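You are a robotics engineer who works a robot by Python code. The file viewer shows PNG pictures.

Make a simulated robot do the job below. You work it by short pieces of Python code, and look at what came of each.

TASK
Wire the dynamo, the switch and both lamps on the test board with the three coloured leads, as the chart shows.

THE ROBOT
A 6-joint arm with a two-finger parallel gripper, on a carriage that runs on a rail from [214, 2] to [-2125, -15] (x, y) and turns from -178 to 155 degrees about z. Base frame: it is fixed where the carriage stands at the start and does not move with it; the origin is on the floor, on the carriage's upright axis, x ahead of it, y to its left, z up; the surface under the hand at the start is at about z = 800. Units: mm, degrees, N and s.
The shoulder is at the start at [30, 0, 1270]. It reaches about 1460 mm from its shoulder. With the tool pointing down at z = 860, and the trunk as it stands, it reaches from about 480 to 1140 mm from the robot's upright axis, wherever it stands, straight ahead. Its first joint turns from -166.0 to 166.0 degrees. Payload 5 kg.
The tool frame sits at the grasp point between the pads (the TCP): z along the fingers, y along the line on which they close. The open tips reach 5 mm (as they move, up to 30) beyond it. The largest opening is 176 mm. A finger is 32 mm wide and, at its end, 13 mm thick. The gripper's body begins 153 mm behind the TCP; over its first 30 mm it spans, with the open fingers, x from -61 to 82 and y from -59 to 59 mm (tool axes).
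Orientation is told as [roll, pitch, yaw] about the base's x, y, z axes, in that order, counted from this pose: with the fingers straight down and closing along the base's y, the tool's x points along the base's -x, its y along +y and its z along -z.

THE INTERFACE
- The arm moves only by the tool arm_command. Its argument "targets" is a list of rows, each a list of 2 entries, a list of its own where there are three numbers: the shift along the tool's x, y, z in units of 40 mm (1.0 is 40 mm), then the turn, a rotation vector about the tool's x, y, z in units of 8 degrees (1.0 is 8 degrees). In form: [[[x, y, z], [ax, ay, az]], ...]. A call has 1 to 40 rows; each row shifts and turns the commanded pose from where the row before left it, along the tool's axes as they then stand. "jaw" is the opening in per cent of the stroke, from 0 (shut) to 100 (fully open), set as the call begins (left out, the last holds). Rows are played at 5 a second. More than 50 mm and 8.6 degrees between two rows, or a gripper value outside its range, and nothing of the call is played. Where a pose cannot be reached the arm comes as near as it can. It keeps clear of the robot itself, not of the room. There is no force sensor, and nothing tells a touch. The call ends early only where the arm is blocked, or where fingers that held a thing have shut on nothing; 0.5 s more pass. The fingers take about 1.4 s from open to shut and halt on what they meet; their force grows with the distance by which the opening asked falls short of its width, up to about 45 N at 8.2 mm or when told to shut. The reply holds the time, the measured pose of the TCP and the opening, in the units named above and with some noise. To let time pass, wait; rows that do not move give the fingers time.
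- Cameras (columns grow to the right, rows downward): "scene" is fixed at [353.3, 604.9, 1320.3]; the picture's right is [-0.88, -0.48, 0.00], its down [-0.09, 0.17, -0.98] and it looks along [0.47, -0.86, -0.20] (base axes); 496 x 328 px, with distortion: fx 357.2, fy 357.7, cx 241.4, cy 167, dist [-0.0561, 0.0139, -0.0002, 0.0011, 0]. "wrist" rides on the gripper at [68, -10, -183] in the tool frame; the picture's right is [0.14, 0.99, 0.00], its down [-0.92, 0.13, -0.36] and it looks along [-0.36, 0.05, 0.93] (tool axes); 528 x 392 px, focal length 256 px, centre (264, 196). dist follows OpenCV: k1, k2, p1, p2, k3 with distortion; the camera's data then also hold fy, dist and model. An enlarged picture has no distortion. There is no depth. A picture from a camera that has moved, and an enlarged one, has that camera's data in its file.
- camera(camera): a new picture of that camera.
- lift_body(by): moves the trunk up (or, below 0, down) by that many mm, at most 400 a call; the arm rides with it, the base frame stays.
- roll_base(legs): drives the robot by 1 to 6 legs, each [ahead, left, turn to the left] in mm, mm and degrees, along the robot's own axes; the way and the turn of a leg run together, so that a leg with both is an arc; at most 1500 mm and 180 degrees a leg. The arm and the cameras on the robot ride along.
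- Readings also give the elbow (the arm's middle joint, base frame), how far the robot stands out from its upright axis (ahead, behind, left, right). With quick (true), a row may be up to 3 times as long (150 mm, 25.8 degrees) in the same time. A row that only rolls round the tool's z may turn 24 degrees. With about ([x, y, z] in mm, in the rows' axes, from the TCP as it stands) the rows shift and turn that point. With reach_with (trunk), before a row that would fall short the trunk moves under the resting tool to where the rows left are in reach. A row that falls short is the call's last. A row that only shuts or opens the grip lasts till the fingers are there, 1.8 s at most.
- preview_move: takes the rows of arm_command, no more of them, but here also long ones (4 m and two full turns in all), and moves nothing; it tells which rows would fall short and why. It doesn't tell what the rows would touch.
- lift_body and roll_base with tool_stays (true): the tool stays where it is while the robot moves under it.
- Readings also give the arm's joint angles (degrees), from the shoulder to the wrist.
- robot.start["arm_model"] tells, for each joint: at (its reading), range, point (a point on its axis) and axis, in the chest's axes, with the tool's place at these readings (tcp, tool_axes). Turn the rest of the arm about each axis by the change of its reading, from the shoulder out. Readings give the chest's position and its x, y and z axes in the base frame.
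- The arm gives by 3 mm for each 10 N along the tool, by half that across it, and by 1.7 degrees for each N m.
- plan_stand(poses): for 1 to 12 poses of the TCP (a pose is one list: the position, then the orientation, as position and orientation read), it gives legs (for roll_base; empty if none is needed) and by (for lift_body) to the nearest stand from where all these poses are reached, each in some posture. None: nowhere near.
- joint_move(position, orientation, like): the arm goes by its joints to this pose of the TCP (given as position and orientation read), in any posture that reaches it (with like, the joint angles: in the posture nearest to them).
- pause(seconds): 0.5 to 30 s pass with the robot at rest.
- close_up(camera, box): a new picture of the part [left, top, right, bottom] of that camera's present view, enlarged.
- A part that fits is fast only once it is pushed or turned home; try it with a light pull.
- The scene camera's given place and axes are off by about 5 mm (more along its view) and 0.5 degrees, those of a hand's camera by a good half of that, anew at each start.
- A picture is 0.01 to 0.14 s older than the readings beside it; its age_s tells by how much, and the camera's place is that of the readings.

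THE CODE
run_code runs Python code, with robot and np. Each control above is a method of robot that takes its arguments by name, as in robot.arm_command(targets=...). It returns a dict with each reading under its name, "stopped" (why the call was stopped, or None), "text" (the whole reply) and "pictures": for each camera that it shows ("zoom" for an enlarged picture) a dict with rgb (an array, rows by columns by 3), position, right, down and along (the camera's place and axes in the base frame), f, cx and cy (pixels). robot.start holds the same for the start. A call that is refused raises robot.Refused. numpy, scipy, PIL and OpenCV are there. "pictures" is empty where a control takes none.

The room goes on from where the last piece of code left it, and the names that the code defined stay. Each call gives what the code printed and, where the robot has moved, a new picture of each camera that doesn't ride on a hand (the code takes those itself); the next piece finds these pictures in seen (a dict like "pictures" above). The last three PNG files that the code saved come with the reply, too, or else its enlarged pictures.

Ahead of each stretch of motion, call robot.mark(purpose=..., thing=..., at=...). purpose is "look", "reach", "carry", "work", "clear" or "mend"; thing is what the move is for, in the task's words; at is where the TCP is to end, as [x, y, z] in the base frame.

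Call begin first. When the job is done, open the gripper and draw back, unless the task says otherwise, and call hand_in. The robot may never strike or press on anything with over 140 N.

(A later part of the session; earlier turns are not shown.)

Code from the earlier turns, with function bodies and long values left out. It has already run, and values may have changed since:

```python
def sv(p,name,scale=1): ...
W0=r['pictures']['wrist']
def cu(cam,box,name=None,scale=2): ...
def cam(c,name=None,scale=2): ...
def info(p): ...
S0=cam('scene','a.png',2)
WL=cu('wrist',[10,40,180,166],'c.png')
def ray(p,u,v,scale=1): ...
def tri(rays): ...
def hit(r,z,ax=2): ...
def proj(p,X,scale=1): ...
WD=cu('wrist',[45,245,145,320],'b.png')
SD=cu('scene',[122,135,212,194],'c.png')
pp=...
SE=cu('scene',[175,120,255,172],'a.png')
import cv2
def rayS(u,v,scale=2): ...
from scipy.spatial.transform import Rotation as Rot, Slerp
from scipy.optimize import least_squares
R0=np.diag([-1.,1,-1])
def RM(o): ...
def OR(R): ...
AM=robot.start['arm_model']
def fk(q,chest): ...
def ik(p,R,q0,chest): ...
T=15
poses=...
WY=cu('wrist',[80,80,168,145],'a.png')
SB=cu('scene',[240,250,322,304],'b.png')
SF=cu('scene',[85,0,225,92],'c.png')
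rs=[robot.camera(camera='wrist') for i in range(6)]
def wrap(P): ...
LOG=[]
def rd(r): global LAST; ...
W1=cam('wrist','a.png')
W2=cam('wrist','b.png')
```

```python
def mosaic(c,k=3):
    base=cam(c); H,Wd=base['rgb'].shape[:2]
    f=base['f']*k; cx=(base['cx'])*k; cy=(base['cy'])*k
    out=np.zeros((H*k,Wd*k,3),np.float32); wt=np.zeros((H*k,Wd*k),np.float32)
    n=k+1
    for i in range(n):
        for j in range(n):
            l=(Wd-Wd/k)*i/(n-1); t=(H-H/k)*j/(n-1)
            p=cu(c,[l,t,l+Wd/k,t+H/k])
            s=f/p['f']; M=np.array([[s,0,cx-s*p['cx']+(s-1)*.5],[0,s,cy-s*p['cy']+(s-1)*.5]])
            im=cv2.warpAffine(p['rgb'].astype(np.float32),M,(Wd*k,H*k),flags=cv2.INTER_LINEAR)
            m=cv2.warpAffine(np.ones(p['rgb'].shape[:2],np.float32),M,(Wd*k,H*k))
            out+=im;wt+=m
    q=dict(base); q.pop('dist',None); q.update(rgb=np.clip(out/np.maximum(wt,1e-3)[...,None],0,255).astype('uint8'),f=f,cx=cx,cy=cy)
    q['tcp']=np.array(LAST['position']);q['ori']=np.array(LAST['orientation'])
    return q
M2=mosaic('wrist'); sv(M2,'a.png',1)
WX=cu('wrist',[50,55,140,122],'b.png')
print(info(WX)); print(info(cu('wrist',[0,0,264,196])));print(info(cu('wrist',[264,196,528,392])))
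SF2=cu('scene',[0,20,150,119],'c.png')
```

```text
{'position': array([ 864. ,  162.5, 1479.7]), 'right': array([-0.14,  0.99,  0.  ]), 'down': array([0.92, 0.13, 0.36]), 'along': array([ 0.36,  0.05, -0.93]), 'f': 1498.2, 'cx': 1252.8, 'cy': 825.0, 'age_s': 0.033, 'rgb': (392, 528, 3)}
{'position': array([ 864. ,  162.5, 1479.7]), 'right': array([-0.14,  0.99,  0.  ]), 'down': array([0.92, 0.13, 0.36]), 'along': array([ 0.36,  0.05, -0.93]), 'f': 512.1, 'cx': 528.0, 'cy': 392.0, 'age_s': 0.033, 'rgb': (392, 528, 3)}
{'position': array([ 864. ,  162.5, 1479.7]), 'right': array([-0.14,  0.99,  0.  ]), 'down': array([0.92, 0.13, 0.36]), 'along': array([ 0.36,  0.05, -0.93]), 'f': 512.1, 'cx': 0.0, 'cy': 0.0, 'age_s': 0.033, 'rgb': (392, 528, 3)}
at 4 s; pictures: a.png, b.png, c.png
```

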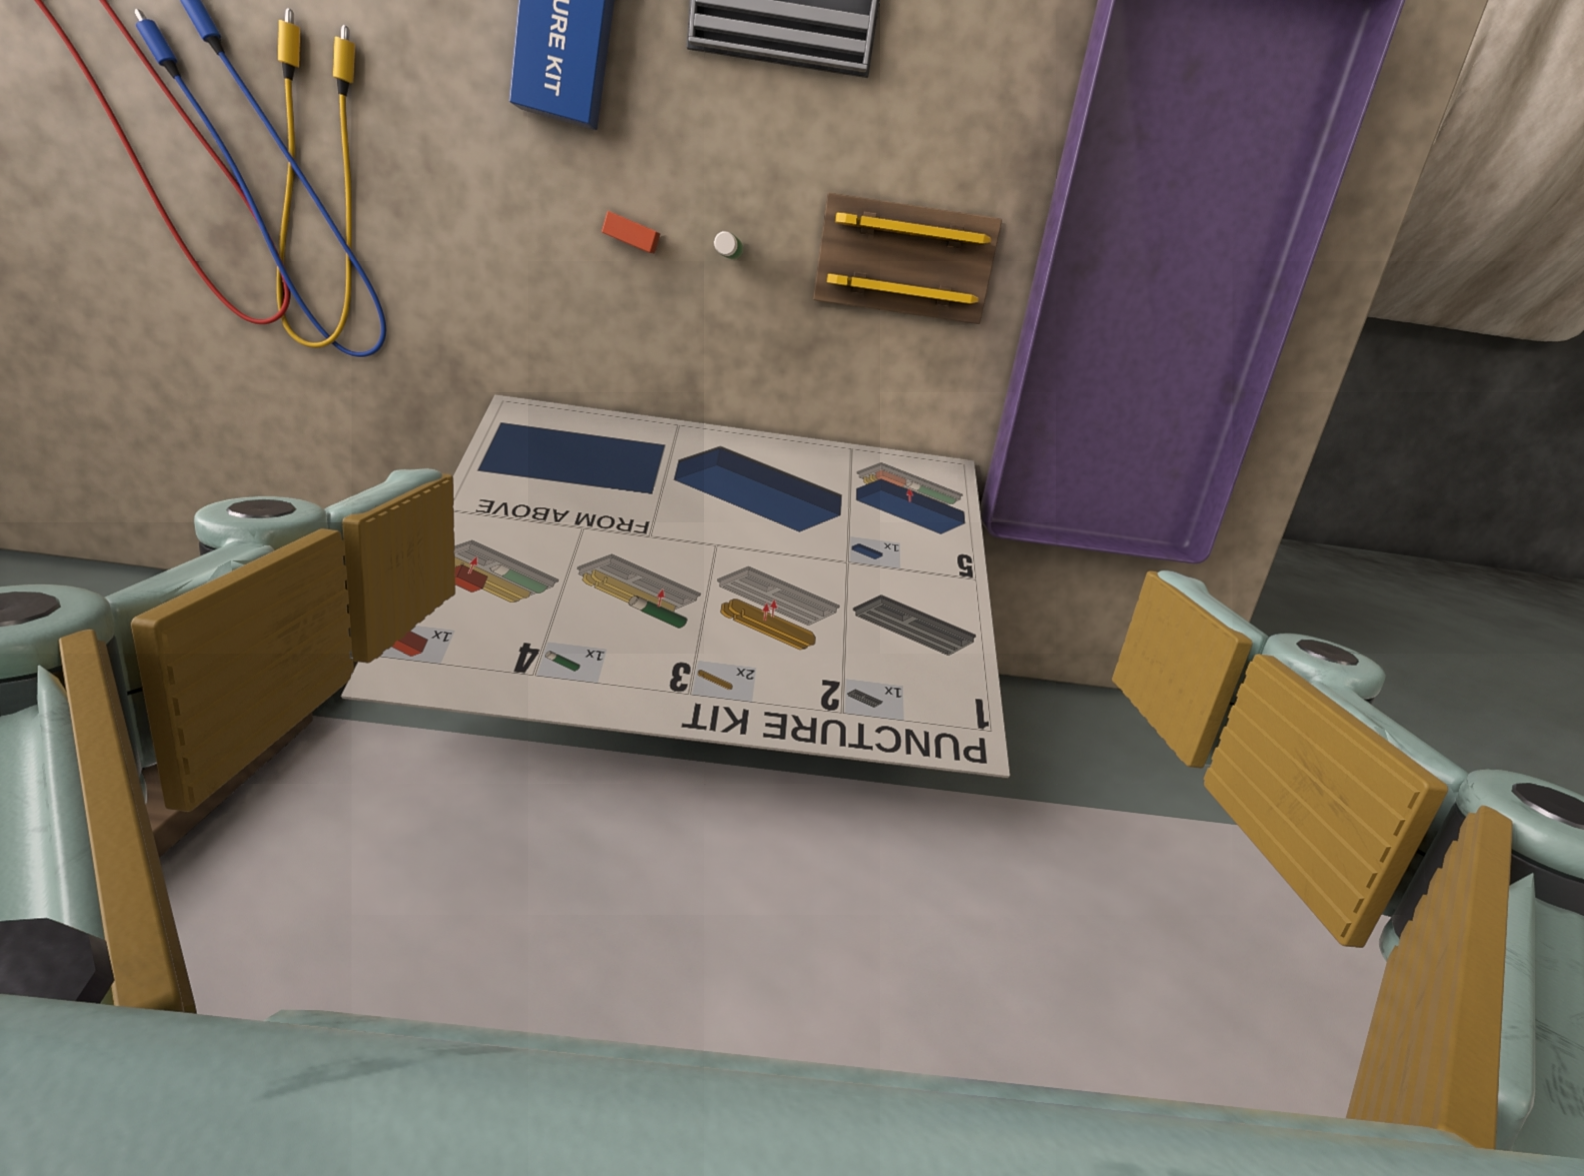

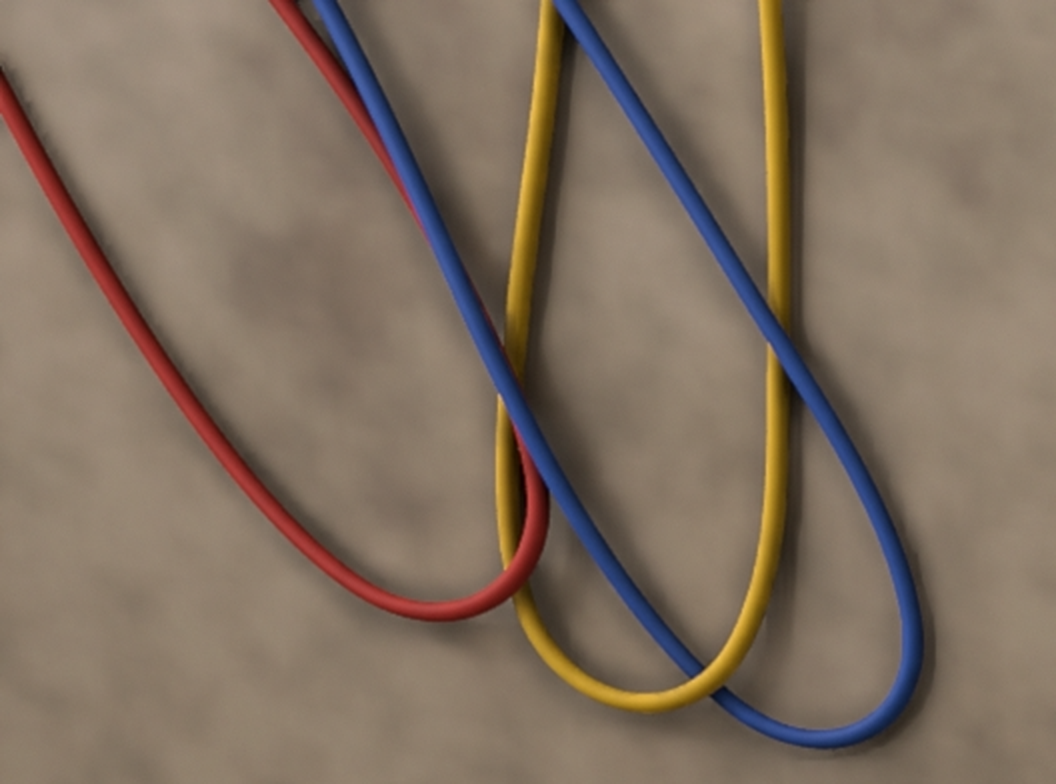

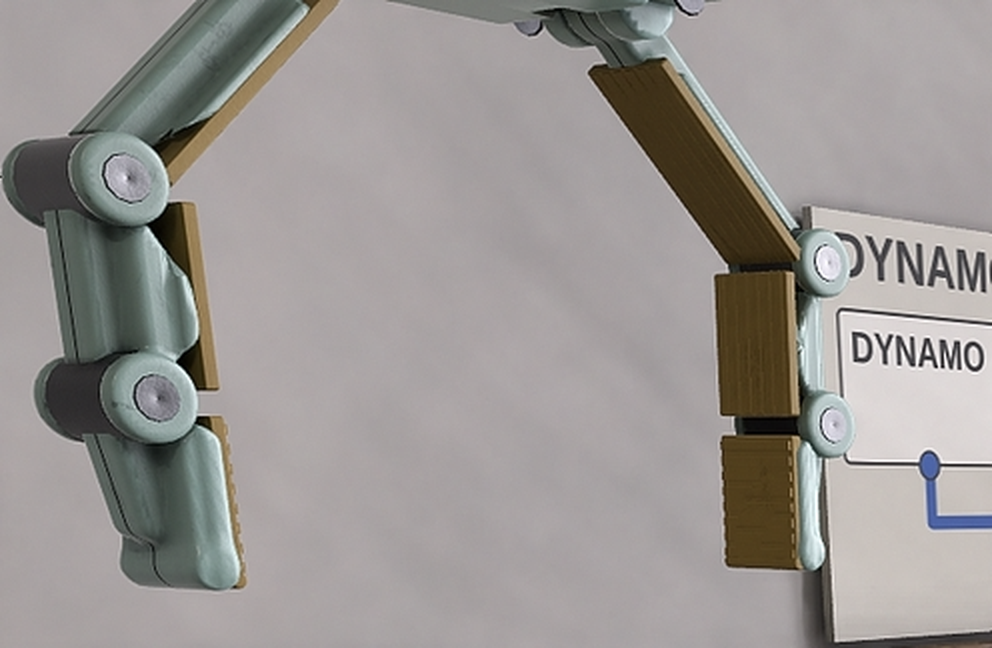

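```python
def ray(p,u,v,scale=1):
    u=(u+0.5)/scale; v=(v+0.5)/scale
    d=p['along']+p['right']*(u-p['cx'])/p['f']+p['down']*(v-p['cy'])/p['f']
    return np.array(p['position'],float),d/np.linalg.norm(d)
def proj(p,X,scale=1):
    d=np.array(X)-p['position']; z=d@p['along']
    u=p['cx']+p['f']*(d@p['right'])/z; v=p['cy']+p['f']*(d@p['down'])/z
    return np.array([u*scale-.5,v*scale-.5]).T
from scipy.special import comb
CMD=np.array([932.3,172.4,1296.7,0,0,0.1])
def rows_from(poses,start=None):
    s=CMD if start is None else start
    p=s[:3].copy();R=RM(s[3:]);rows=[]
    for P in poses:
        P=np.array(P,float);Rn=RM(P[3:])
        rows.append([(R.T@(P[:3]-p)/40).tolist(),(np.degrees(Rot.from_matrix(R.T@Rn).as_rotvec())/8).tolist()])
        p=P[:3];R=Rn
    return rows
def bez(ctrl,step=40,ang=8,nmin=2,start=None):
    C=np.array([CMD if start is None else start]+[list(c) for c in ctrl],float);n=len(C)-1
    t=np.linspace(0,1,400)
    B=sum(comb(n,i)*(t**i*(1-t)**(n-i))[:,None]*C[i] for i in range(n+1))
    d=np.maximum(np.linalg.norm(np.diff(B[:,:3],axis=0),axis=1)/step,np.linalg.norm(np.diff(B[:,3:],axis=0),axis=1)/ang)+1e-9
    s=np.r_[0,np.cumsum(d)]
    N=max(nmin,int(np.ceil(s[-1]+1.5)))
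    w=np.ones(N)
    if N>=5: w[0]=w[-1]=.45;w[1]=w[-2]=.8
    ss=np.cumsum(w)/w.sum()*s[-1]
    return np.array([np.interp(ss,s,B[:,k]) for k in range(6)]).T
def check(poses):
    q=LAST['joint angles'];Q=[]
    for P in poses:
        q,e=ik(np.array(P[:3]),RM(P[3:]),q,np.array(LAST['chest position']));Q.append(np.r_[q,e])
    Q=np.array(Q);print('n',len(Q),'min',Q.min(0),'max',Q.max(0),'end',Q[-1])
def go(poses,jaw=None):
    global CMD
    kw={} if jaw is None else {'jaw':float(jaw)}
    r=robot.arm_command(targets=rows_from(poses),**kw)
    CMD=np.array(poses[-1],float); rd(r); LOG[-1]['cmd']=CMD.copy()
    print('cmd',CMD,'meas-cmd',np.array(r['position'])-CMD[:3],(np.array(r['orientation'])-CMD[3:]+180)%360-180)
    if r['stopped']: print(r['text'])
    return r
P=bez([[820,-150,1150,0,-8,-85],[757,-278,915,0,-15,-148.6]])
check(P); pv=robot.preview_move(targets=rows_from(P)); print(pv['text'])
robot.mark(purpose='reach',thing='blue lead',at=[745,-285,833])
r=go(P,jaw=16); print(r['text'], r['pictures'].keys())
M3=mosaic('wrist'); sv(M3,'a.png')
SG=cu('scene',[225,205,325,285],'b.png')
```

```text
n 21 min [-12.72  16.07   0.    92.56 -22.28  33.02  16.1    0.  ] max [ 21.23  37.54   0.   122.44  -0.1   67.01 147.2    0.  ] end [ 21.23  37.54   0.   120.64 -22.17  33.02 147.2    0.  ]
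every row is in reach
{'stopped': None, 'time': 8.4, 'position': [758.2, -277.4, 914.6], 'orientation': [-0.2, -15.0, -148.3], 'grip_width': 28.2, 'joint angles': [21.3, 37.7, 0.0, 120.5, -21.9, 33.1, 146.9], 'chest position': [196.4, 1.3, 1169.0], 'robot x, y, heading': [195.8, 1.8, -0.1]}
cmd [ 757.  -278.   915.     0.   -15.  -148.6] meas-cmd [ 1.2  0.6 -0.4] [-0.2  0.   0.3]
time: 8.4
position: [758.2, -277.4, 914.6]
orientation: [-0.2, -15.0, -148.3]
grip_width: 28.2
joint angles: [21.3, 37.7, 0.0, 120.5, -21.9, 33.1, 146.9]
elbow: [629.2, -156.1, 1654.6]
joints allow a turn about the tool's z of: [20.0, -320.0]
trunk travel left (down, up): [-137.0, 213.0]
robot x, y, heading: [195.8, 1.8, -0.1]
stands out: [690.0, 2554.0, 340.0, 330.0]
chest position: [196.4, 1.3, 1169.0]
chest axes: [[1.0, 0.0018, -0.0001], [-0.0018, 1.0, 0.0001], [0.0001, -0.0001, 1.0]] dict_keys([])
at 8 s; pictures: scene, a.png, b.png
```

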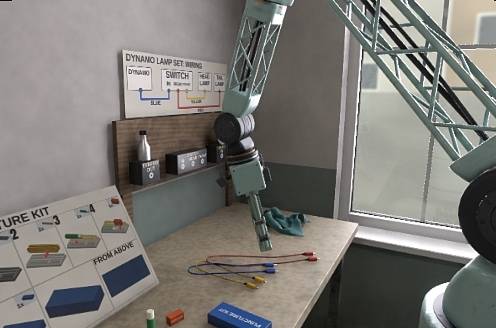

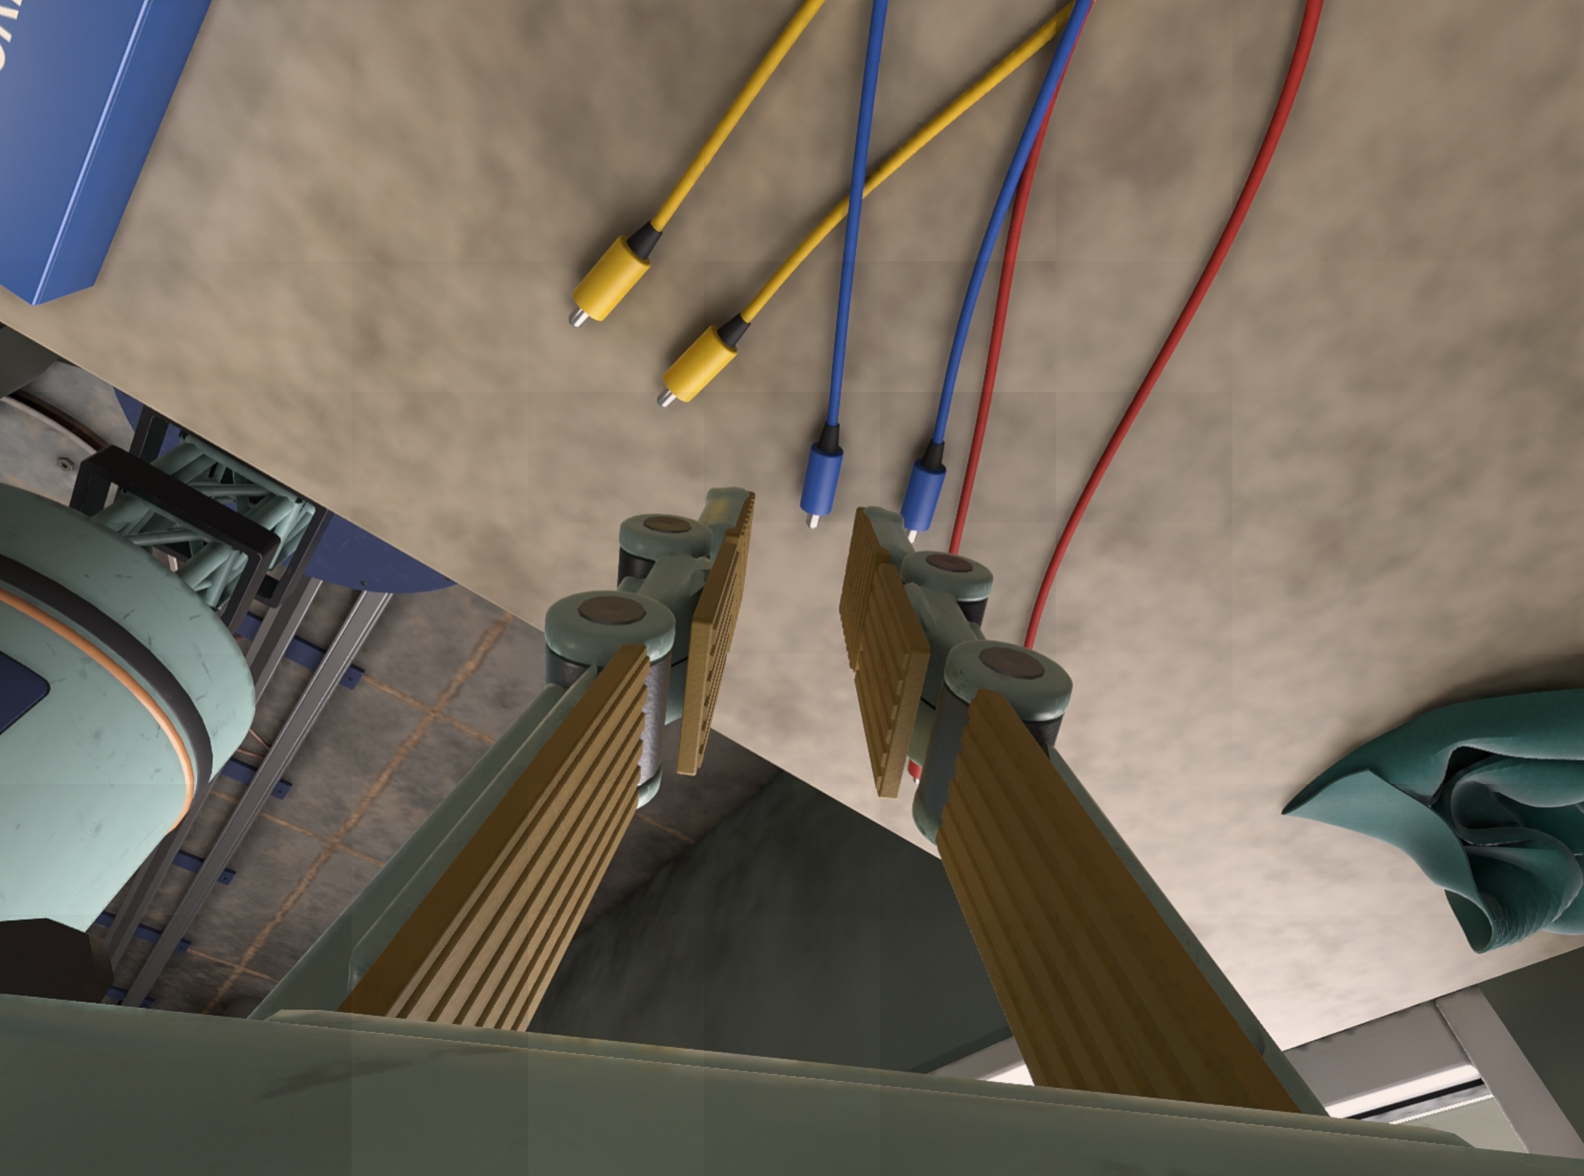

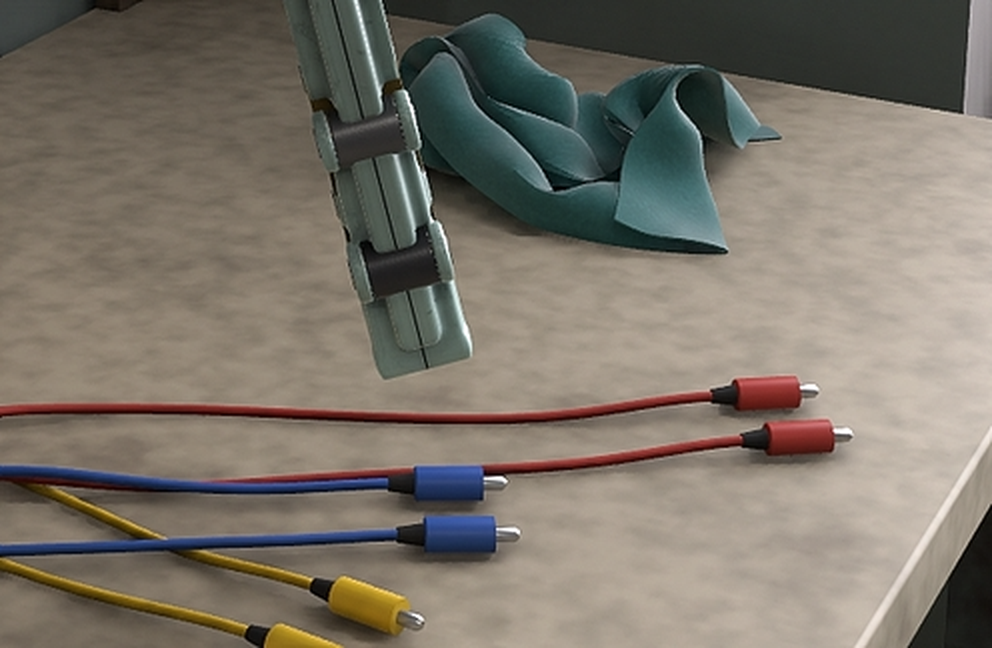

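```python
W3a=cu('wrist',[228,135,316,200.3],'a.png')
W3b=cu('wrist',[178,70,268,137],'b.png')
S3=cu('scene',[232,232,302,278],'c.png')
```

```text
at 8 s; pictures: a.png, b.png, c.png
```

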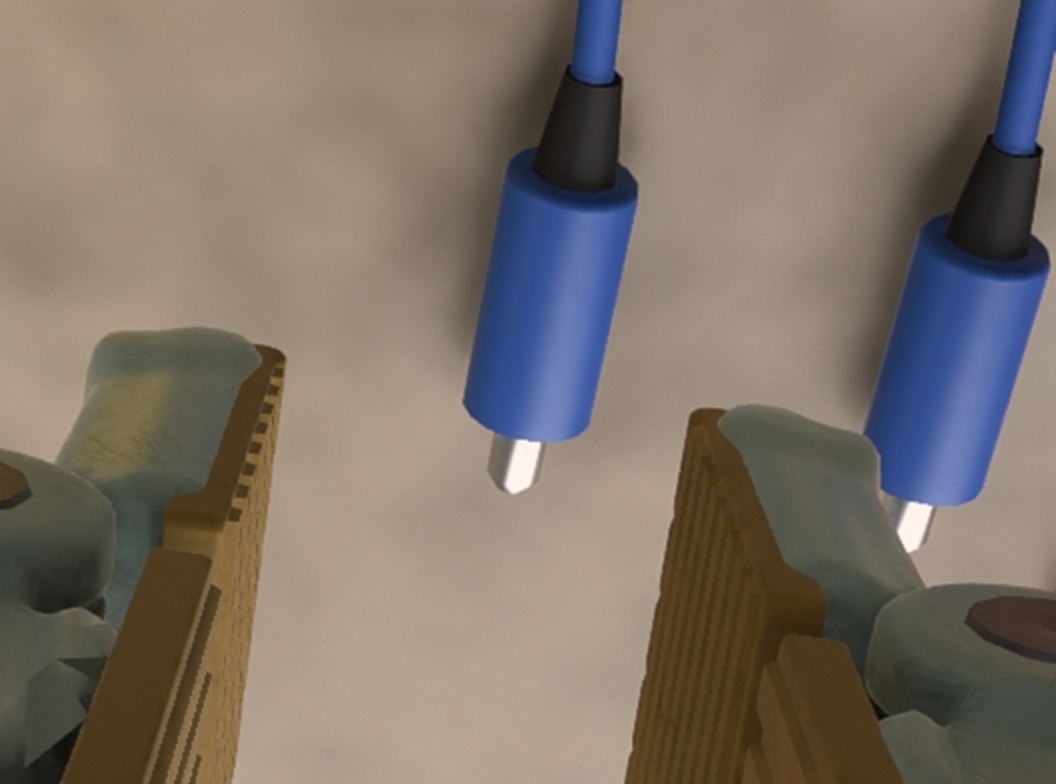

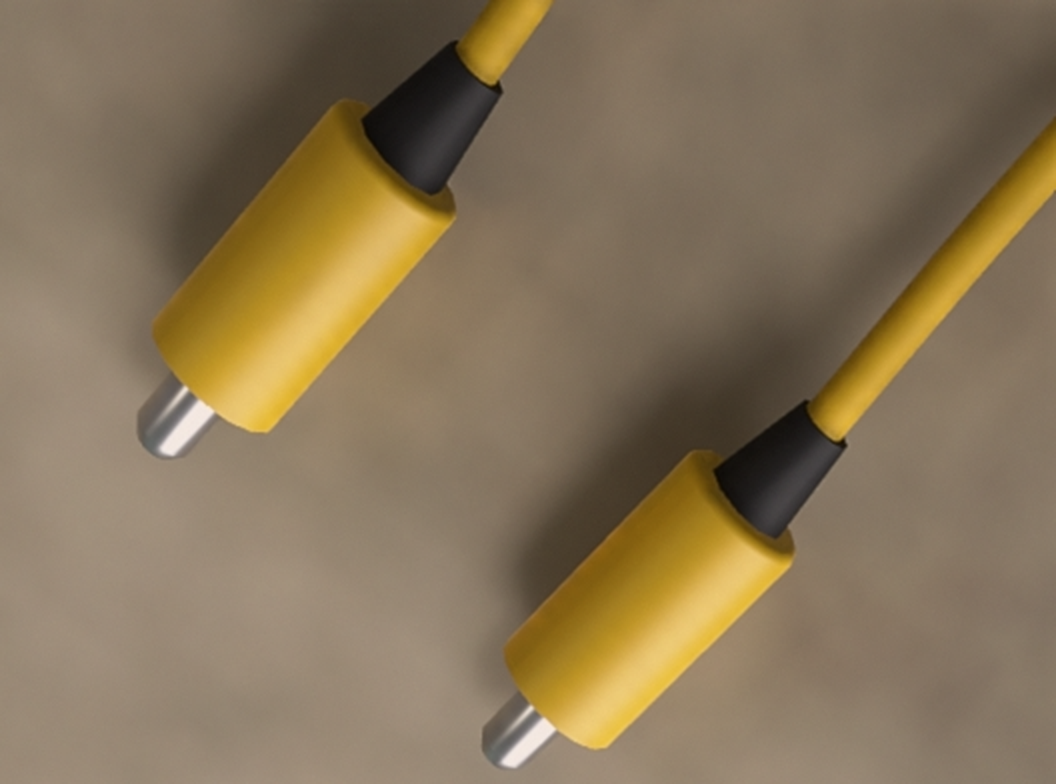

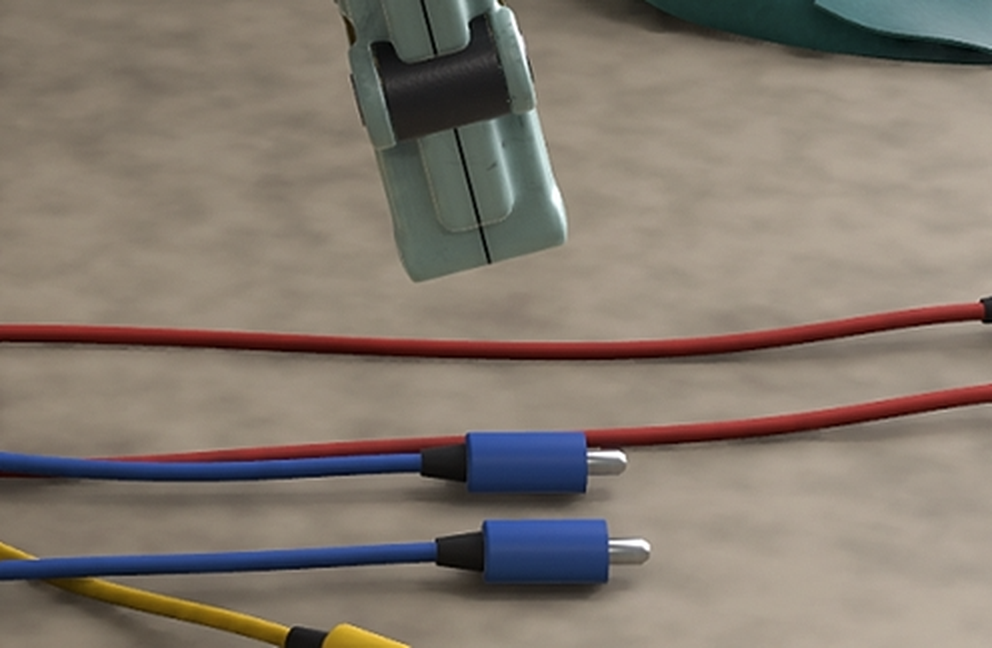

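```python
POSES={0:(np.array([736.0,168.5,1395.9]),np.array([-0.1,0.1,0.0])),1:(np.array([932.6,172.1,1396.8]),np.array([-.1,.1,.1])),2:(M2['tcp'],M2['ori']),3:(M3['tcp'],M3['ori'])}
# nominal hand-eye (precise) from averaged data
def camR(p): return np.array([p['right'],p['down'],p['along']]).T
RC=Rot.from_matrix([RM(POSES[i][1]).T@camR(p) for i,p in enumerate([W0,W1,M2,M3])]).mean().as_matrix()
PC=np.mean([(camR(p)@RC.T).T@(p['position']-POSES[i][0]) for i,p in enumerate([W0,W1,M2,M3])],0); print(RC,PC)
PZ={i:(POSES[i][0],Rot.from_matrix(camR(p)@RC.T).as_matrix()) for i,p in enumerate([W0,W1,M2,M3])}
OBS=[]
def ob(camn,pose,p,sc,d,sig=1.5):
    for k,(u,v) in d.items():
        OBS.append((camn,pose,k,((u+.5)/sc-p['cx'])/p['f'],((v+.5)/sc-p['cy'])/p['f'],sig/sc/p['f']))
ob('w',0,WY,2,dict(b1b=(82,240),b1t=(191,414),b2b=(223,171),b2t=(330,349),y1b=(547,239),y1t=(538,421),y2b=(719,285),y2t=(706,465)))
ob('w',0,WL,2,dict(r1b=(130,131),r1t=(205,226),r2b=(197,81),r2t=(271,178)))
ob('s',0,SB,2,dict(r1b=(890,42),r1t=(740,50),r2b=(939,106),r2t=(785,116),b1b=(430,178),b1t=(266,180),b2b=(449,253),b2t=(278,254),y1b=(308,383),y1t=(154,328),y2b=(215,456),y2t=(60,397)))
ob('s',3,S3,2,dict(b1b=(615,461),b1t=(421,463),b2b=(637,551),b2t=(437,551)))
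ob('w',3,W3a,2,dict(b2b=(515,467),b2t=(595,73),b1b=(908,528),b1t=(1015,143)),2)
ob('w',3,W3b,2,dict(y2b=(167,429),y2t=(479,65),y1b=(510,740),y1t=(828,423)),2)
ob('w',2,M2,1,dict(b1b=(139,14),b1t=(176,74),y1b=(290,13),y1t=(289,79),y2b=(345,30),y2t=(343,95),b2t=(220,53)),1.2)
ob('s',0,SD,2,dict(OUT=(325,441)));ob('w',0,WD,2,dict(OUT=(447,277)))
ob('s',0,SD,2,{k:pp[k][0] for k in('TL','TR','BL','BR')},4);ob('w',0,WD,2,{k:pp[k][1] for k in('TL','TR','BL','BR')},4)
ob('s',3,SG,2,dict(cl=(728,252)),2);ob('w',3,M3,1,dict(cl=(1282,813)),2)
# tool-frame points: functions of g=[halfwidth, ztip_open, ztip_28]
TP={'o-+':lambda g:[g[0],-87.9,g[1]],'o--':lambda g:[-g[0],-87.9,g[1]],'o++':lambda g:[g[0],87.9,g[1]],'o+-':lambda g:[-g[0],87.9,g[1]],
    'c-+':lambda g:[g[0],-14.1,g[2]],'c++':lambda g:[g[0],14.1,g[2]],'cback':lambda g:[0,-24,g[2]]}
ob('w',2,M2,1,{'o-+':(453,478),'o--':(454,595),'o++':(1148,574),'o+-':(1113,680)},2)
ob('w',3,W3a,2,{'c-+':(287,353),'c++':(691,408)},5)
ob('s',0,SF,2,{'o--':(715,369),'o-+':(817,364)},3); ob('s',2,SF2,2,{'o--':(725,566),'o-+':(795,568)},3)
ob('s',3,S3,2,{'cback':(491,263)},3)
def rv(v): return Rot.from_rotvec(np.radians(v)).as_matrix()
RS0=Rot.from_matrix(camR(S0)).as_matrix();PS0=S0['position']
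PTS={}
def BA(verbose=True):
    global CAL,PTS
    names=sorted({o[2] for o in OBS if o[2] not in TP}); ids=sorted(PZ)
    X0=[]
    for n in names:
        rs=[]
        for c,i,k,x,y,s in OBS:
            if k==n:
                R,p=(RS0,PS0) if c=='s' else (PZ[i][1]@RC,PZ[i][0]+PZ[i][1]@PC)
                d=R@np.array([x,y,1]);rs.append((p,d/np.linalg.norm(d)))
        X0.append(tri(rs)[0])
    x0=np.r_[np.zeros(12),[16,5,29],np.zeros(6*len(ids)),np.ravel(X0)]
    def un(x):
        pz={i:(PZ[i][0]+x[15+6*j:18+6*j],rv(x[18+6*j:21+6*j])@PZ[i][1]) for j,i in enumerate(ids)}
        return dict(PS=PS0+x[:3],RS=rv(x[3:6])@RS0,PC=PC+x[6:9],RC=rv(x[9:12])@RC,g=x[12:15],pz=pz,X=dict(zip(names,x[15+6*len(ids):].reshape(-1,3))))
    def f(x):
        c=un(x);res=[]
        for cn,i,k,u,v,s in OBS:
            p,R=c['pz'][i]
            X=p+R@np.array(TP[k](c['g'])) if k in TP else c['X'][k]
            d=c['RS'].T@(X-c['PS']) if cn=='s' else c['RC'].T@(R.T@(X-p)-c['PC'])
            res+= [(d[0]/d[2]-u)/s,(d[1]/d[2]-v)/s]
        pr=np.r_[x[:3]/5,x[3:6]/.5,x[6:9]/2.5,x[9:12]/.3,(x[12:15]-[15.5,5,29])/[1,1,3],x[15:15+6*len(ids)]/np.tile([.35]*3+[.08]*3,len(ids))]
        return np.r_[res,pr]
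    s=least_squares(f,x0); CAL=un(s.x); PTS=CAL['X']
    sd=np.sqrt(np.diag(np.linalg.inv(s.jac.T@s.jac)))
    print('rms',np.sqrt(np.mean(s.fun[:2*len(OBS)]**2)),'cal',s.x[:15],'\nsd',sd[:15])
    for j,o in enumerate(OBS):
        if np.hypot(*s.fun[2*j:2*j+2])>2.2: print(' big',o[:3],s.fun[2*j:2*j+2])
    if verbose:
        for n,e in zip(names,sd[15+6*len(ids):].reshape(-1,3)):
            if verbose is True or n in verbose: print(n,PTS[n],e)
    print('lastpose corr',s.x[9+6*len(ids):15+6*len(ids)])
BA()
```

```text
[[ 0.14 -0.92 -0.36]
 [ 0.99  0.13  0.05]
 [-0.   -0.36  0.93]] [  69.04   -9.93 -182.36]
rms 0.4623712343770768 cal [ 3.83 -6.45  3.05  0.11  0.95  0.18  0.77 -0.8   1.9   0.36  0.08 -0.14
 15.59  4.57 30.47] 
sd [1.75 1.64 2.15 0.1  0.13 0.13 0.51 0.42 0.94 0.07 0.11 0.11 0.22 0.88
 1.21]
BL [1115.7  -173.35 1042.93] [1.99 1.91 2.18]
BR [1117.63 -251.36 1042.16] [2.14 2.23 2.36]
OUT [1115.51 -212.55 1067.29] [1.21 1.41 1.66]
TL [1116.67 -175.22 1109.71] [2.01 1.9  2.06]
TR [1115.67 -249.57 1110.74] [2.17 2.23 2.22]
b1b [ 743.91 -342.76  803.71] [0.57 0.64 1.41]
b1t [ 780.62 -320.84  803.48] [0.52 0.61 1.43]
b2b [ 723.58 -307.71  804.1 ] [0.56 0.55 1.34]
b2t [ 760.7  -286.18  803.84] [0.51 0.53 1.35]
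cl [ 745.68 -615.63  798.38] [1.19 2.96 2.34]
r1b [ 664.09 -482.44  803.27] [0.91 1.51 1.75]
r1t [ 698.66 -456.09  803.47] [0.88 1.45 1.73]
r2b [ 640.26 -449.73  803.83] [0.86 1.43 1.69]
r2t [ 674.84 -424.19  803.28] [0.83 1.38 1.67]
y1b [ 727.93 -232.88  804.17] [0.53 0.45 1.27]
y1t [ 770.6  -238.07  803.68] [0.49 0.47 1.31]
y2b [ 732.59 -193.13  804.3 ] [0.52 0.43 1.23]
y2t [ 775.29 -198.21  803.79] [0.49 0.45 1.26]
lastpose corr [ 0.02  0.05 -0.01 -0.01 -0.01 -0.03]
at 8 s; pictures: none, as the robot has not moved
```

```python
def cs(p):
    q=dict(p);q['position']=CAL['PS'];q['right'],q['down'],q['along']=CAL['RS'].T;return q
def toolpose(p):
    R=Rot.from_matrix(camR(p)@RC.T).as_matrix(); return p['position']-R@PC,R
def cw(p,i=None):
    t,R=toolpose(p) if i is None else CAL['pz'][i]
    q=dict(p);q['position']=t+R@CAL['PC'];q['right'],q['down'],q['along']=(R@CAL['RC']).T;return q
def ct(p):
    q=dict(p);q['position']=CAL['PC'];q['right'],q['down'],q['along']=CAL['RC'].T;return q
SOCK_S={'OUT':(SD,(325,441)),'IN':(SE,(99,576)),'REAR':(SE,(225,541)),'FRONT':(SE,(342,509)),'HEAD':(SE,(582,442)),'TAIL':(SE,(771,389))}
for nm,(p,uv) in SOCK_S.items(): print(nm,hit(ray(cs(p),*uv,2),PTS['OUT'][2]),hit(ray(cs(p),*uv,2),PTS['OUT'][0],0))
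for i,p in enumerate([W0,W1,M2,M3]): print(toolpose(p)[0]-POSES[i][0],OR(toolpose(p)[1])-POSES[i][1])
def grasp_pose(ball,tail,t,zax=803.9,gap=3.8,clear=0.9):
    d=(ball-tail)[:2];d/=np.linalg.norm(d);h=np.degrees(np.arctan2(d[1],d[0]))
    front=(ball[:2]+tail[:2])/2+d*15.2
    s,c=np.sin(np.radians(t)),np.cos(np.radians(t))
    xy=front-d*(gap+16*c+30*s)
    return np.array([*xy,zax-7+clear+16*s+30.4*c,0,-t,h])
G=grasp_pose(PTS['b2b'],PTS['b2t'],11);print(G)
OFF=np.array([.8,.4,-.3,-.15,0,.2])
G1=G-OFF
P=np.vstack([bez([G1+[0,0,50,0,0,0],G1+[0,0,20,0,0,0]],step=30),G1+[0,0,9,0,0,0],G1+[0,0,3,0,0,0],G1])
check(P)
robot.mark(purpose='reach',thing='blue lead',at=G[:3].tolist())
go(P)
W4=cu('wrist',[220,150,320,224],'a.png'); S4=cu('scene',[235,245,305,291],'b.png')
```

```text
OUT [1115.94 -212.56 1067.29] [1115.51 -212.11 1067.43]
IN [1115.76 -371.06 1067.29] [1115.51 -370.74 1067.37]
REAR [1115.73 -430.39 1067.29] [1115.51 -430.1  1067.36]
FRONT [1115.25 -489.37 1067.29] [1115.51 -489.75 1067.2 ]
HEAD [1115.47 -628.21 1067.29] [1115.51 -628.28 1067.27]
TAIL [1115.93 -756.71 1067.29] [1115.51 -755.96 1067.43]
[0.35 0.36 0.56] [ 0.04 -0.04  0.02]
[-0.08 -0.62 -1.28] [ 0.06 -0.01  0.05]
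[ 0.64 -0.35  0.63] [ 0.03 -0.02  0.1 ]
[ 1.09 -0.06 -0.15] [-0.08  0.07 -0.17]
[ 750.82 -291.91  830.69    0.    -11.   -149.89]
n 7 min [ 22.46  38.4    0.   121.53 -25.28  21.47 146.53   0.  ] max [ 24.32  43.93   0.   122.86 -21.89  29.93 149.99   0.  ] end [ 24.32  43.93   0.   122.85 -25.28  21.47 149.99   0.  ]
{'stopped': None, 'time': 10.0, 'position': [751.9, -292.6, 831.3], 'orientation': [0.2, -11.2, -150.2], 'grip_width': 28.2, 'joint angles': [24.4, 44.0, 0.0, 122.7, -25.4, 21.7, 150.2], 'chest position': [196.5, 1.4, 1169.0], 'robot x, y, heading': [195.8, 1.8, -0.1]}
cmd [ 750.02 -292.31  830.99    0.15  -11.   -150.09] meas-cmd [ 1.88 -0.29  0.31] [ 0.05 -0.2  -0.11]
at 10 s; pictures: scene, a.png, b.png
```

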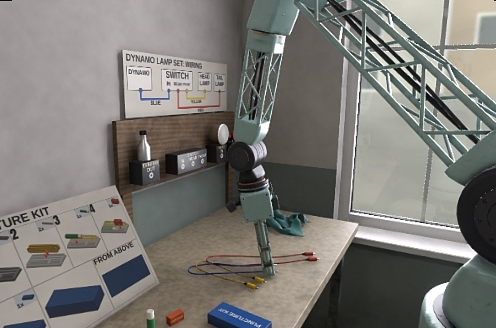

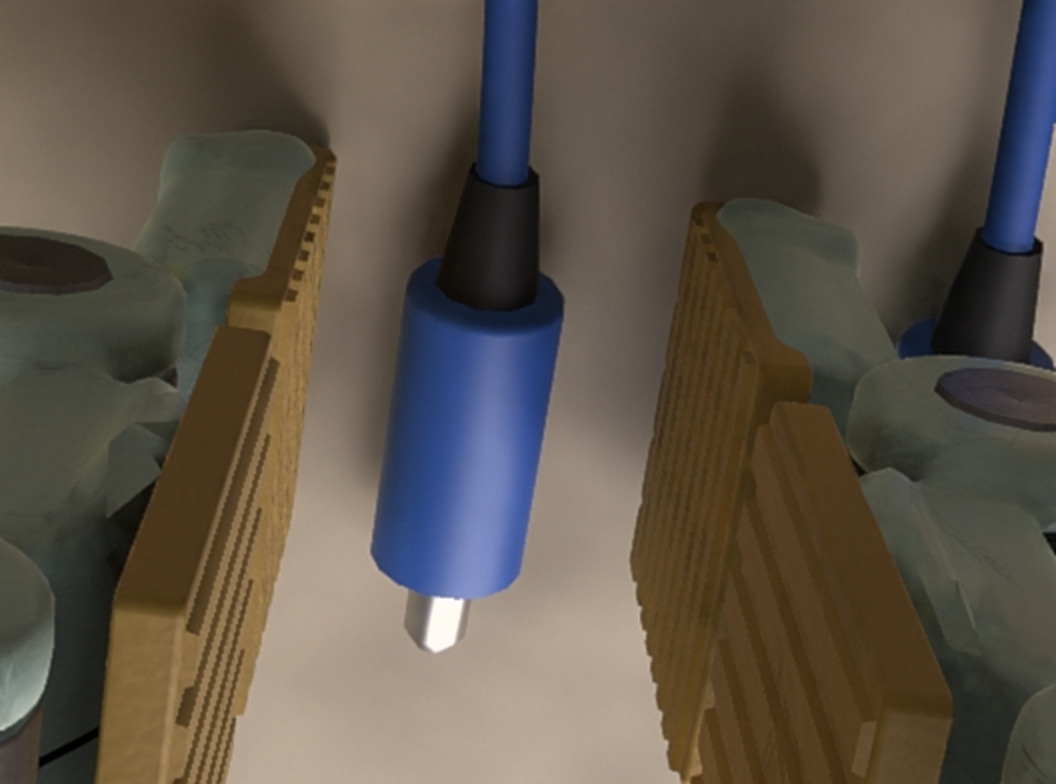

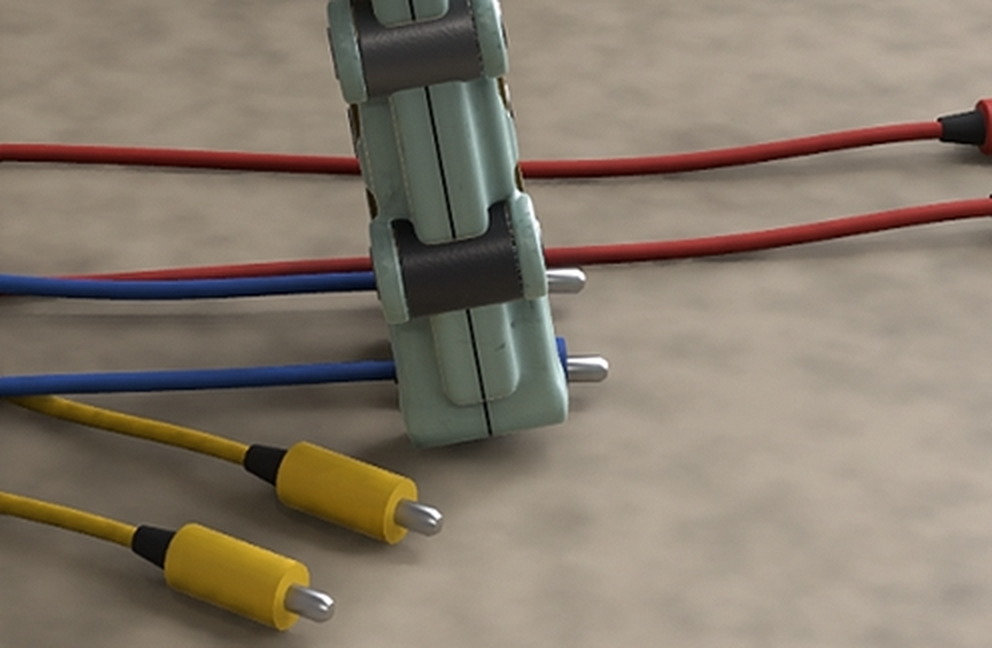

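```python
def addpose(i,p):
    t,R=toolpose(p)
    Rm=Rot.from_matrix([R,RM(LAST['orientation'])]).mean().as_matrix()
    PZ[i]=((t+np.array(LAST['position']))/2,Rm); print('pose',i,t-LAST['position'],OR(R)-LAST['orientation'])
addpose(4,W4)
ob('w',4,W4,2,dict(b2b=(437,621),b2t=(505,172),b1t=(1009,238)),2)
ob('s',4,S4,2,{'cback':(491,437)},3)
ob('w',4,W4,2,{'c-+':(336,154),'c++':(693,203)},5)
TP['c+-']=lambda g:[-g[0],14.1,g[2]]
ob('w',4,W4,2,{'c+-':(630,562)},5)
BA(['b2b','b2t','OUT'])
t,R=CAL['pz'][4]
for k in('b2b','b2t'): print(k,R.T@(PTS[k]-t))
print('low corner',t+R@np.array([15.6,0,CAL['g'][2]]),'front',t+R@np.array([-15.6,0,CAL['g'][2]]))
for i in range(4):
    print(cam('wrist')['position'])
```

```text
pose 4 [-0.5  -1.64  0.63] [-0.09  0.06  0.04]
rms 0.4685539562725371 cal [ 3.41 -7.39  2.9   0.09  0.93  0.26  0.83 -0.96  1.74  0.35  0.07 -0.19
 15.66  4.46 30.16] 
sd [1.71 1.56 2.07 0.1  0.13 0.13 0.46 0.38 0.93 0.07 0.1  0.11 0.16 0.87
 1.11]
OUT [1115.98 -212.13 1067.74] [1.19 1.35 1.59]
b2b [ 724.38 -307.67  804.65] [0.44 0.4  1.18]
b2t [ 761.43 -286.06  804.43] [0.4  0.38 1.19]
lastpose corr [-0.52  0.13 -0.03 -0.    0.01 -0.01]
b2b [-24.56  -0.91  32.31]
b2t [17.55 -1.23 24.21]
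low corner [ 759.38 -288.66  798.97] front [ 732.82 -303.88  805.02]
[ 835.6 -234.1  997.5]
[ 835.6 -234.1  997.5]
[ 835.6 -234.1  997.5]
[ 835.6 -234.1  997.5]
at 10 s; pictures: none, as the robot has not moved
```

```python
go([CMD+np.array([-.4,.7,-1.2,0,0,0])],jaw=0)
W5=cu('wrist',[220,150,320,224],'a.png')
```

```text
{'stopped': None, 'time': 10.6, 'position': [751.9, -291.0, 830.3], 'orientation': [0.2, -11.0, -150.2], 'grip_width': 12.7, 'joint angles': [24.5, 44.1, 0.0, 122.8, -25.4, 21.4, 150.1], 'chest position': [196.3, 1.6, 1169.0], 'robot x, y, heading': [195.7, 1.8, -0.1]}
cmd [ 749.62 -291.61  829.79    0.15  -11.   -150.09] meas-cmd [2.28 0.61 0.51] [ 0.05  0.   -0.11]
at 11 s; pictures: scene, a.png
```

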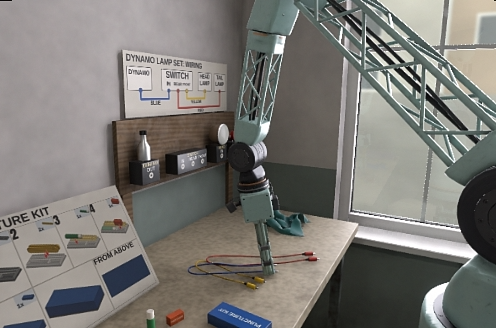

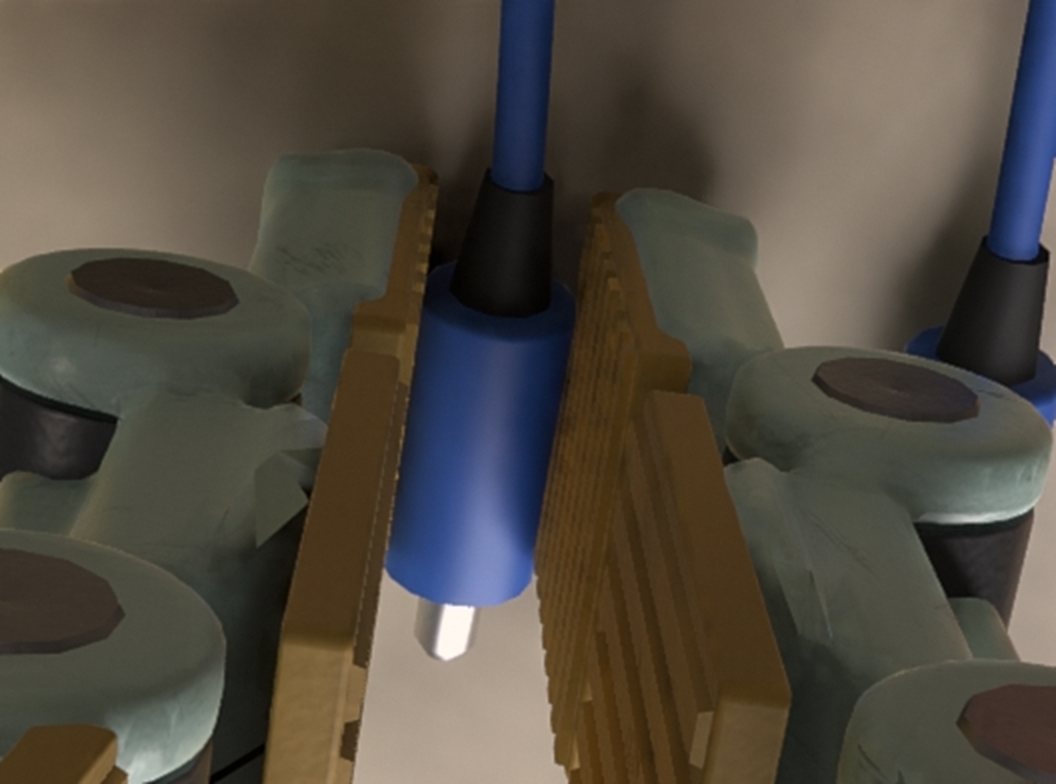

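```python
robot.mark(purpose='carry',thing='blue lead',at=[1060,-212,1093])
PC1=bez([[755,-288,960,0,-11,-150],[860,-240,1090,0,-11,-60],[1045,-212.5,1093,0,-11,0]])
check(PC1); print(PC1[:7])
go(PC1[:4])
W6=cu('wrist',[220,150,320,224],'a.png')
def sbox(X,w=70):
    q=cs(S0);q['f']=355.0;u,v=proj(q,X);return [u-w/2,v-w*.33,u+w/2,v+w*.33]
S6=cu('scene',sbox(CMD[:3]-[0,0,20]),'b.png')
cu('scene',[160,190,330,302],'c.png');
```

```text
n 22 min [ 15.83  27.42   0.    96.47 -23.93  22.74 -19.16   0.  ] max [ 24.16  42.5    0.   122.85   4.68  39.66 148.16   0.  ] end [ 15.83  33.37   0.    96.47   4.68  39.66 -19.16   0.  ]
[[ 750.89 -290.89  846.88    0.13  -11.   -149.57]
 [ 755.91 -288.47  876.84    0.1   -11.   -146.32]
 [ 766.19 -283.99  911.11    0.07  -11.   -139.12]
 [ 777.14 -279.56  936.34    0.06  -11.   -131.5 ]
 [ 788.37 -275.28  956.71    0.04  -11.   -123.87]
 [ 799.93 -271.08  974.14    0.03  -11.   -116.25]
 [ 811.86 -266.95  989.49    0.03  -11.   -108.63]]
{'stopped': None, 'time': 12.2, 'position': [781.3, -280.8, 932.6], 'orientation': [0.2, -10.9, -131.6], 'grip_width': 12.7, 'joint angles': [21.6, 35.3, 0.0, 121.5, -22.1, 28.7, 130.1], 'chest position': [196.3, 1.6, 1168.9], 'robot x, y, heading': [195.8, 1.9, -0.1]}
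cmd [ 777.14 -279.56  936.34    0.06  -11.   -131.5 ] meas-cmd [ 4.16 -1.24 -3.74] [ 0.14  0.1  -0.1 ]
at 12 s; pictures: scene, a.png, b.png, c.png
```

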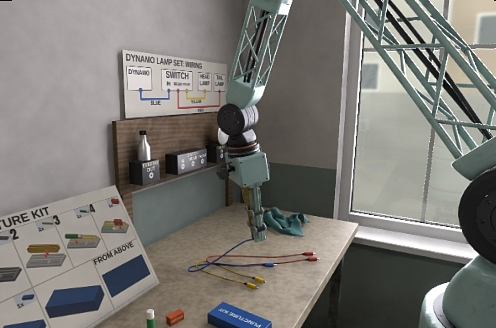

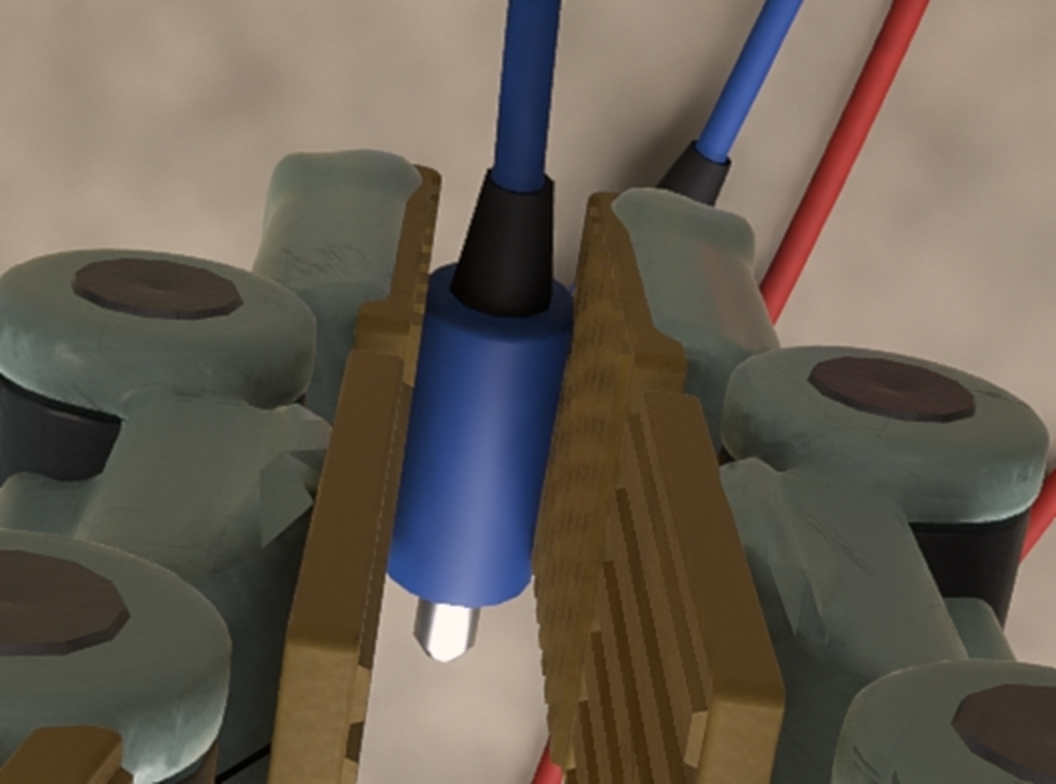

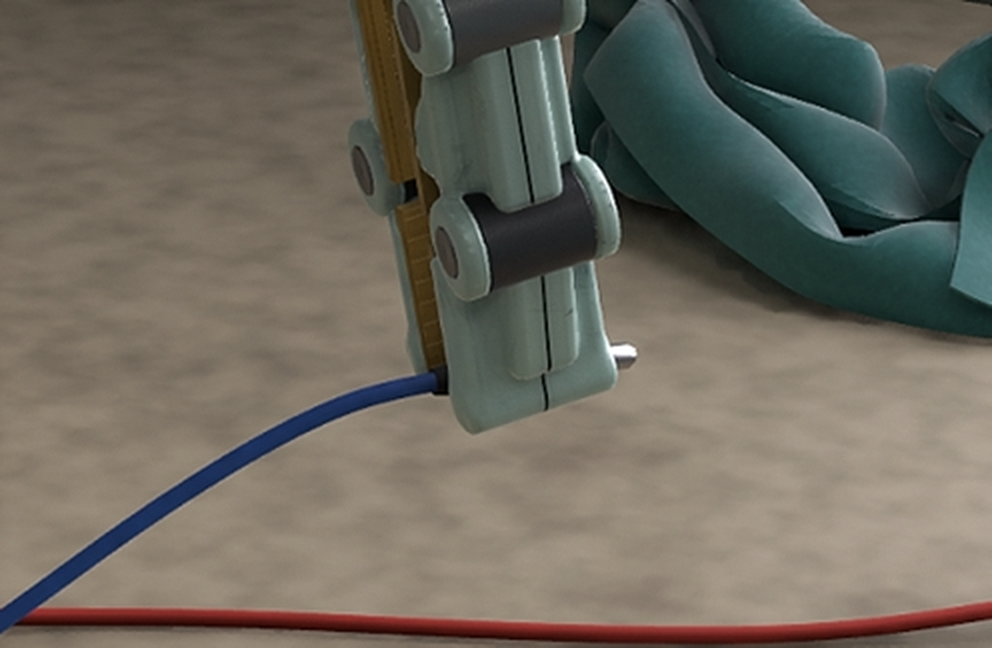

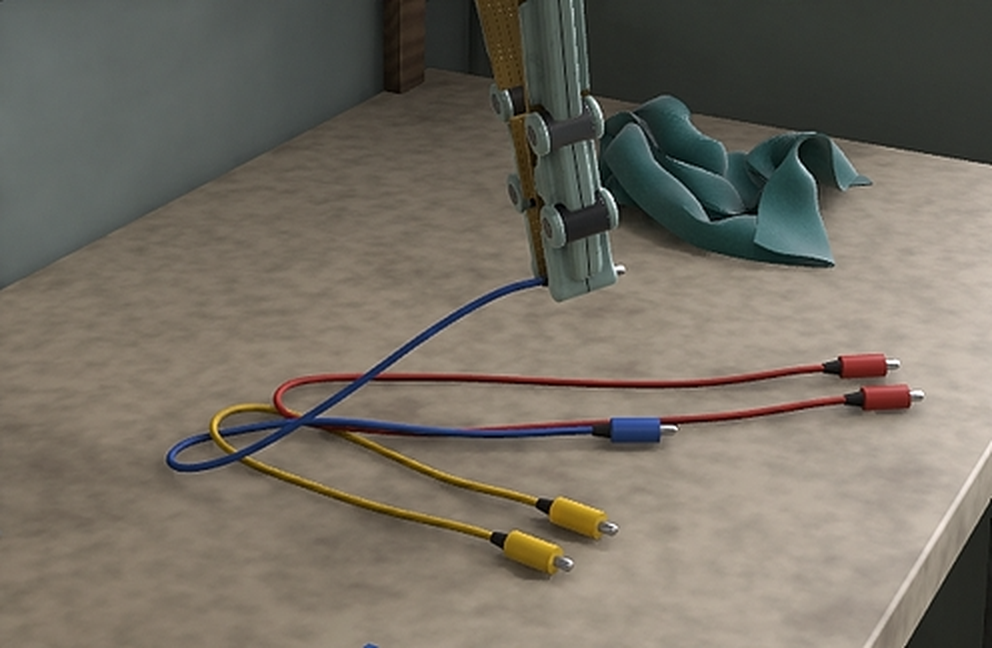

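```python
print(toolpose(W6)[0],OR(toolpose(W6)[1])); w=cam('wrist'); print(toolpose(w)[0],OR(toolpose(w)[1]))
print(fk(LAST['joint angles'],np.array(LAST['chest position']))[0])
for L in LOG[2:]: print(fk(L['joint angles'],np.array(L['chest position']))[0]-L['position'])
print(robot.preview_move(targets=[[[0,0,0],[0,0,0]]]))
for nm,a,b in(('ball',(445,631),(625,354)),('tail',(520,180),(439,381))):
    X,e=tri([ray(cw(W6),*a,2),ray(cs(S6),*b,2)]);t,R=toolpose(W6);print(nm,X,e,R.T@(X-t))
print(toolpose(W5)[0])
```

```text
[ 780.42 -280.61  932.92] [   0.13  -11.02 -131.59]
[ 780.42 -280.61  932.92] [   0.13  -11.02 -131.59]
[ 778.47 -281.61  931.51]
[-0.87 -0.99 -0.93]
[-2.09 -1.26 -0.47]
[-2.85 -2.79 -1.  ]
[-2.83 -0.81 -1.09]
{'stopped': None, 'text': 'every row is in reach', 'every row is in reach': '', 'pictures': {}}
ball [ 760.16 -303.37  907.1 ] [0.1, 0.1] [-24.97  -0.11  31.17]
tail [ 788.32 -271.67  906.45] [0.5, 0.5] [16.78 -0.08 23.7 ]
[ 749.97 -291.29  830.13]
at 12 s; pictures: scene
```

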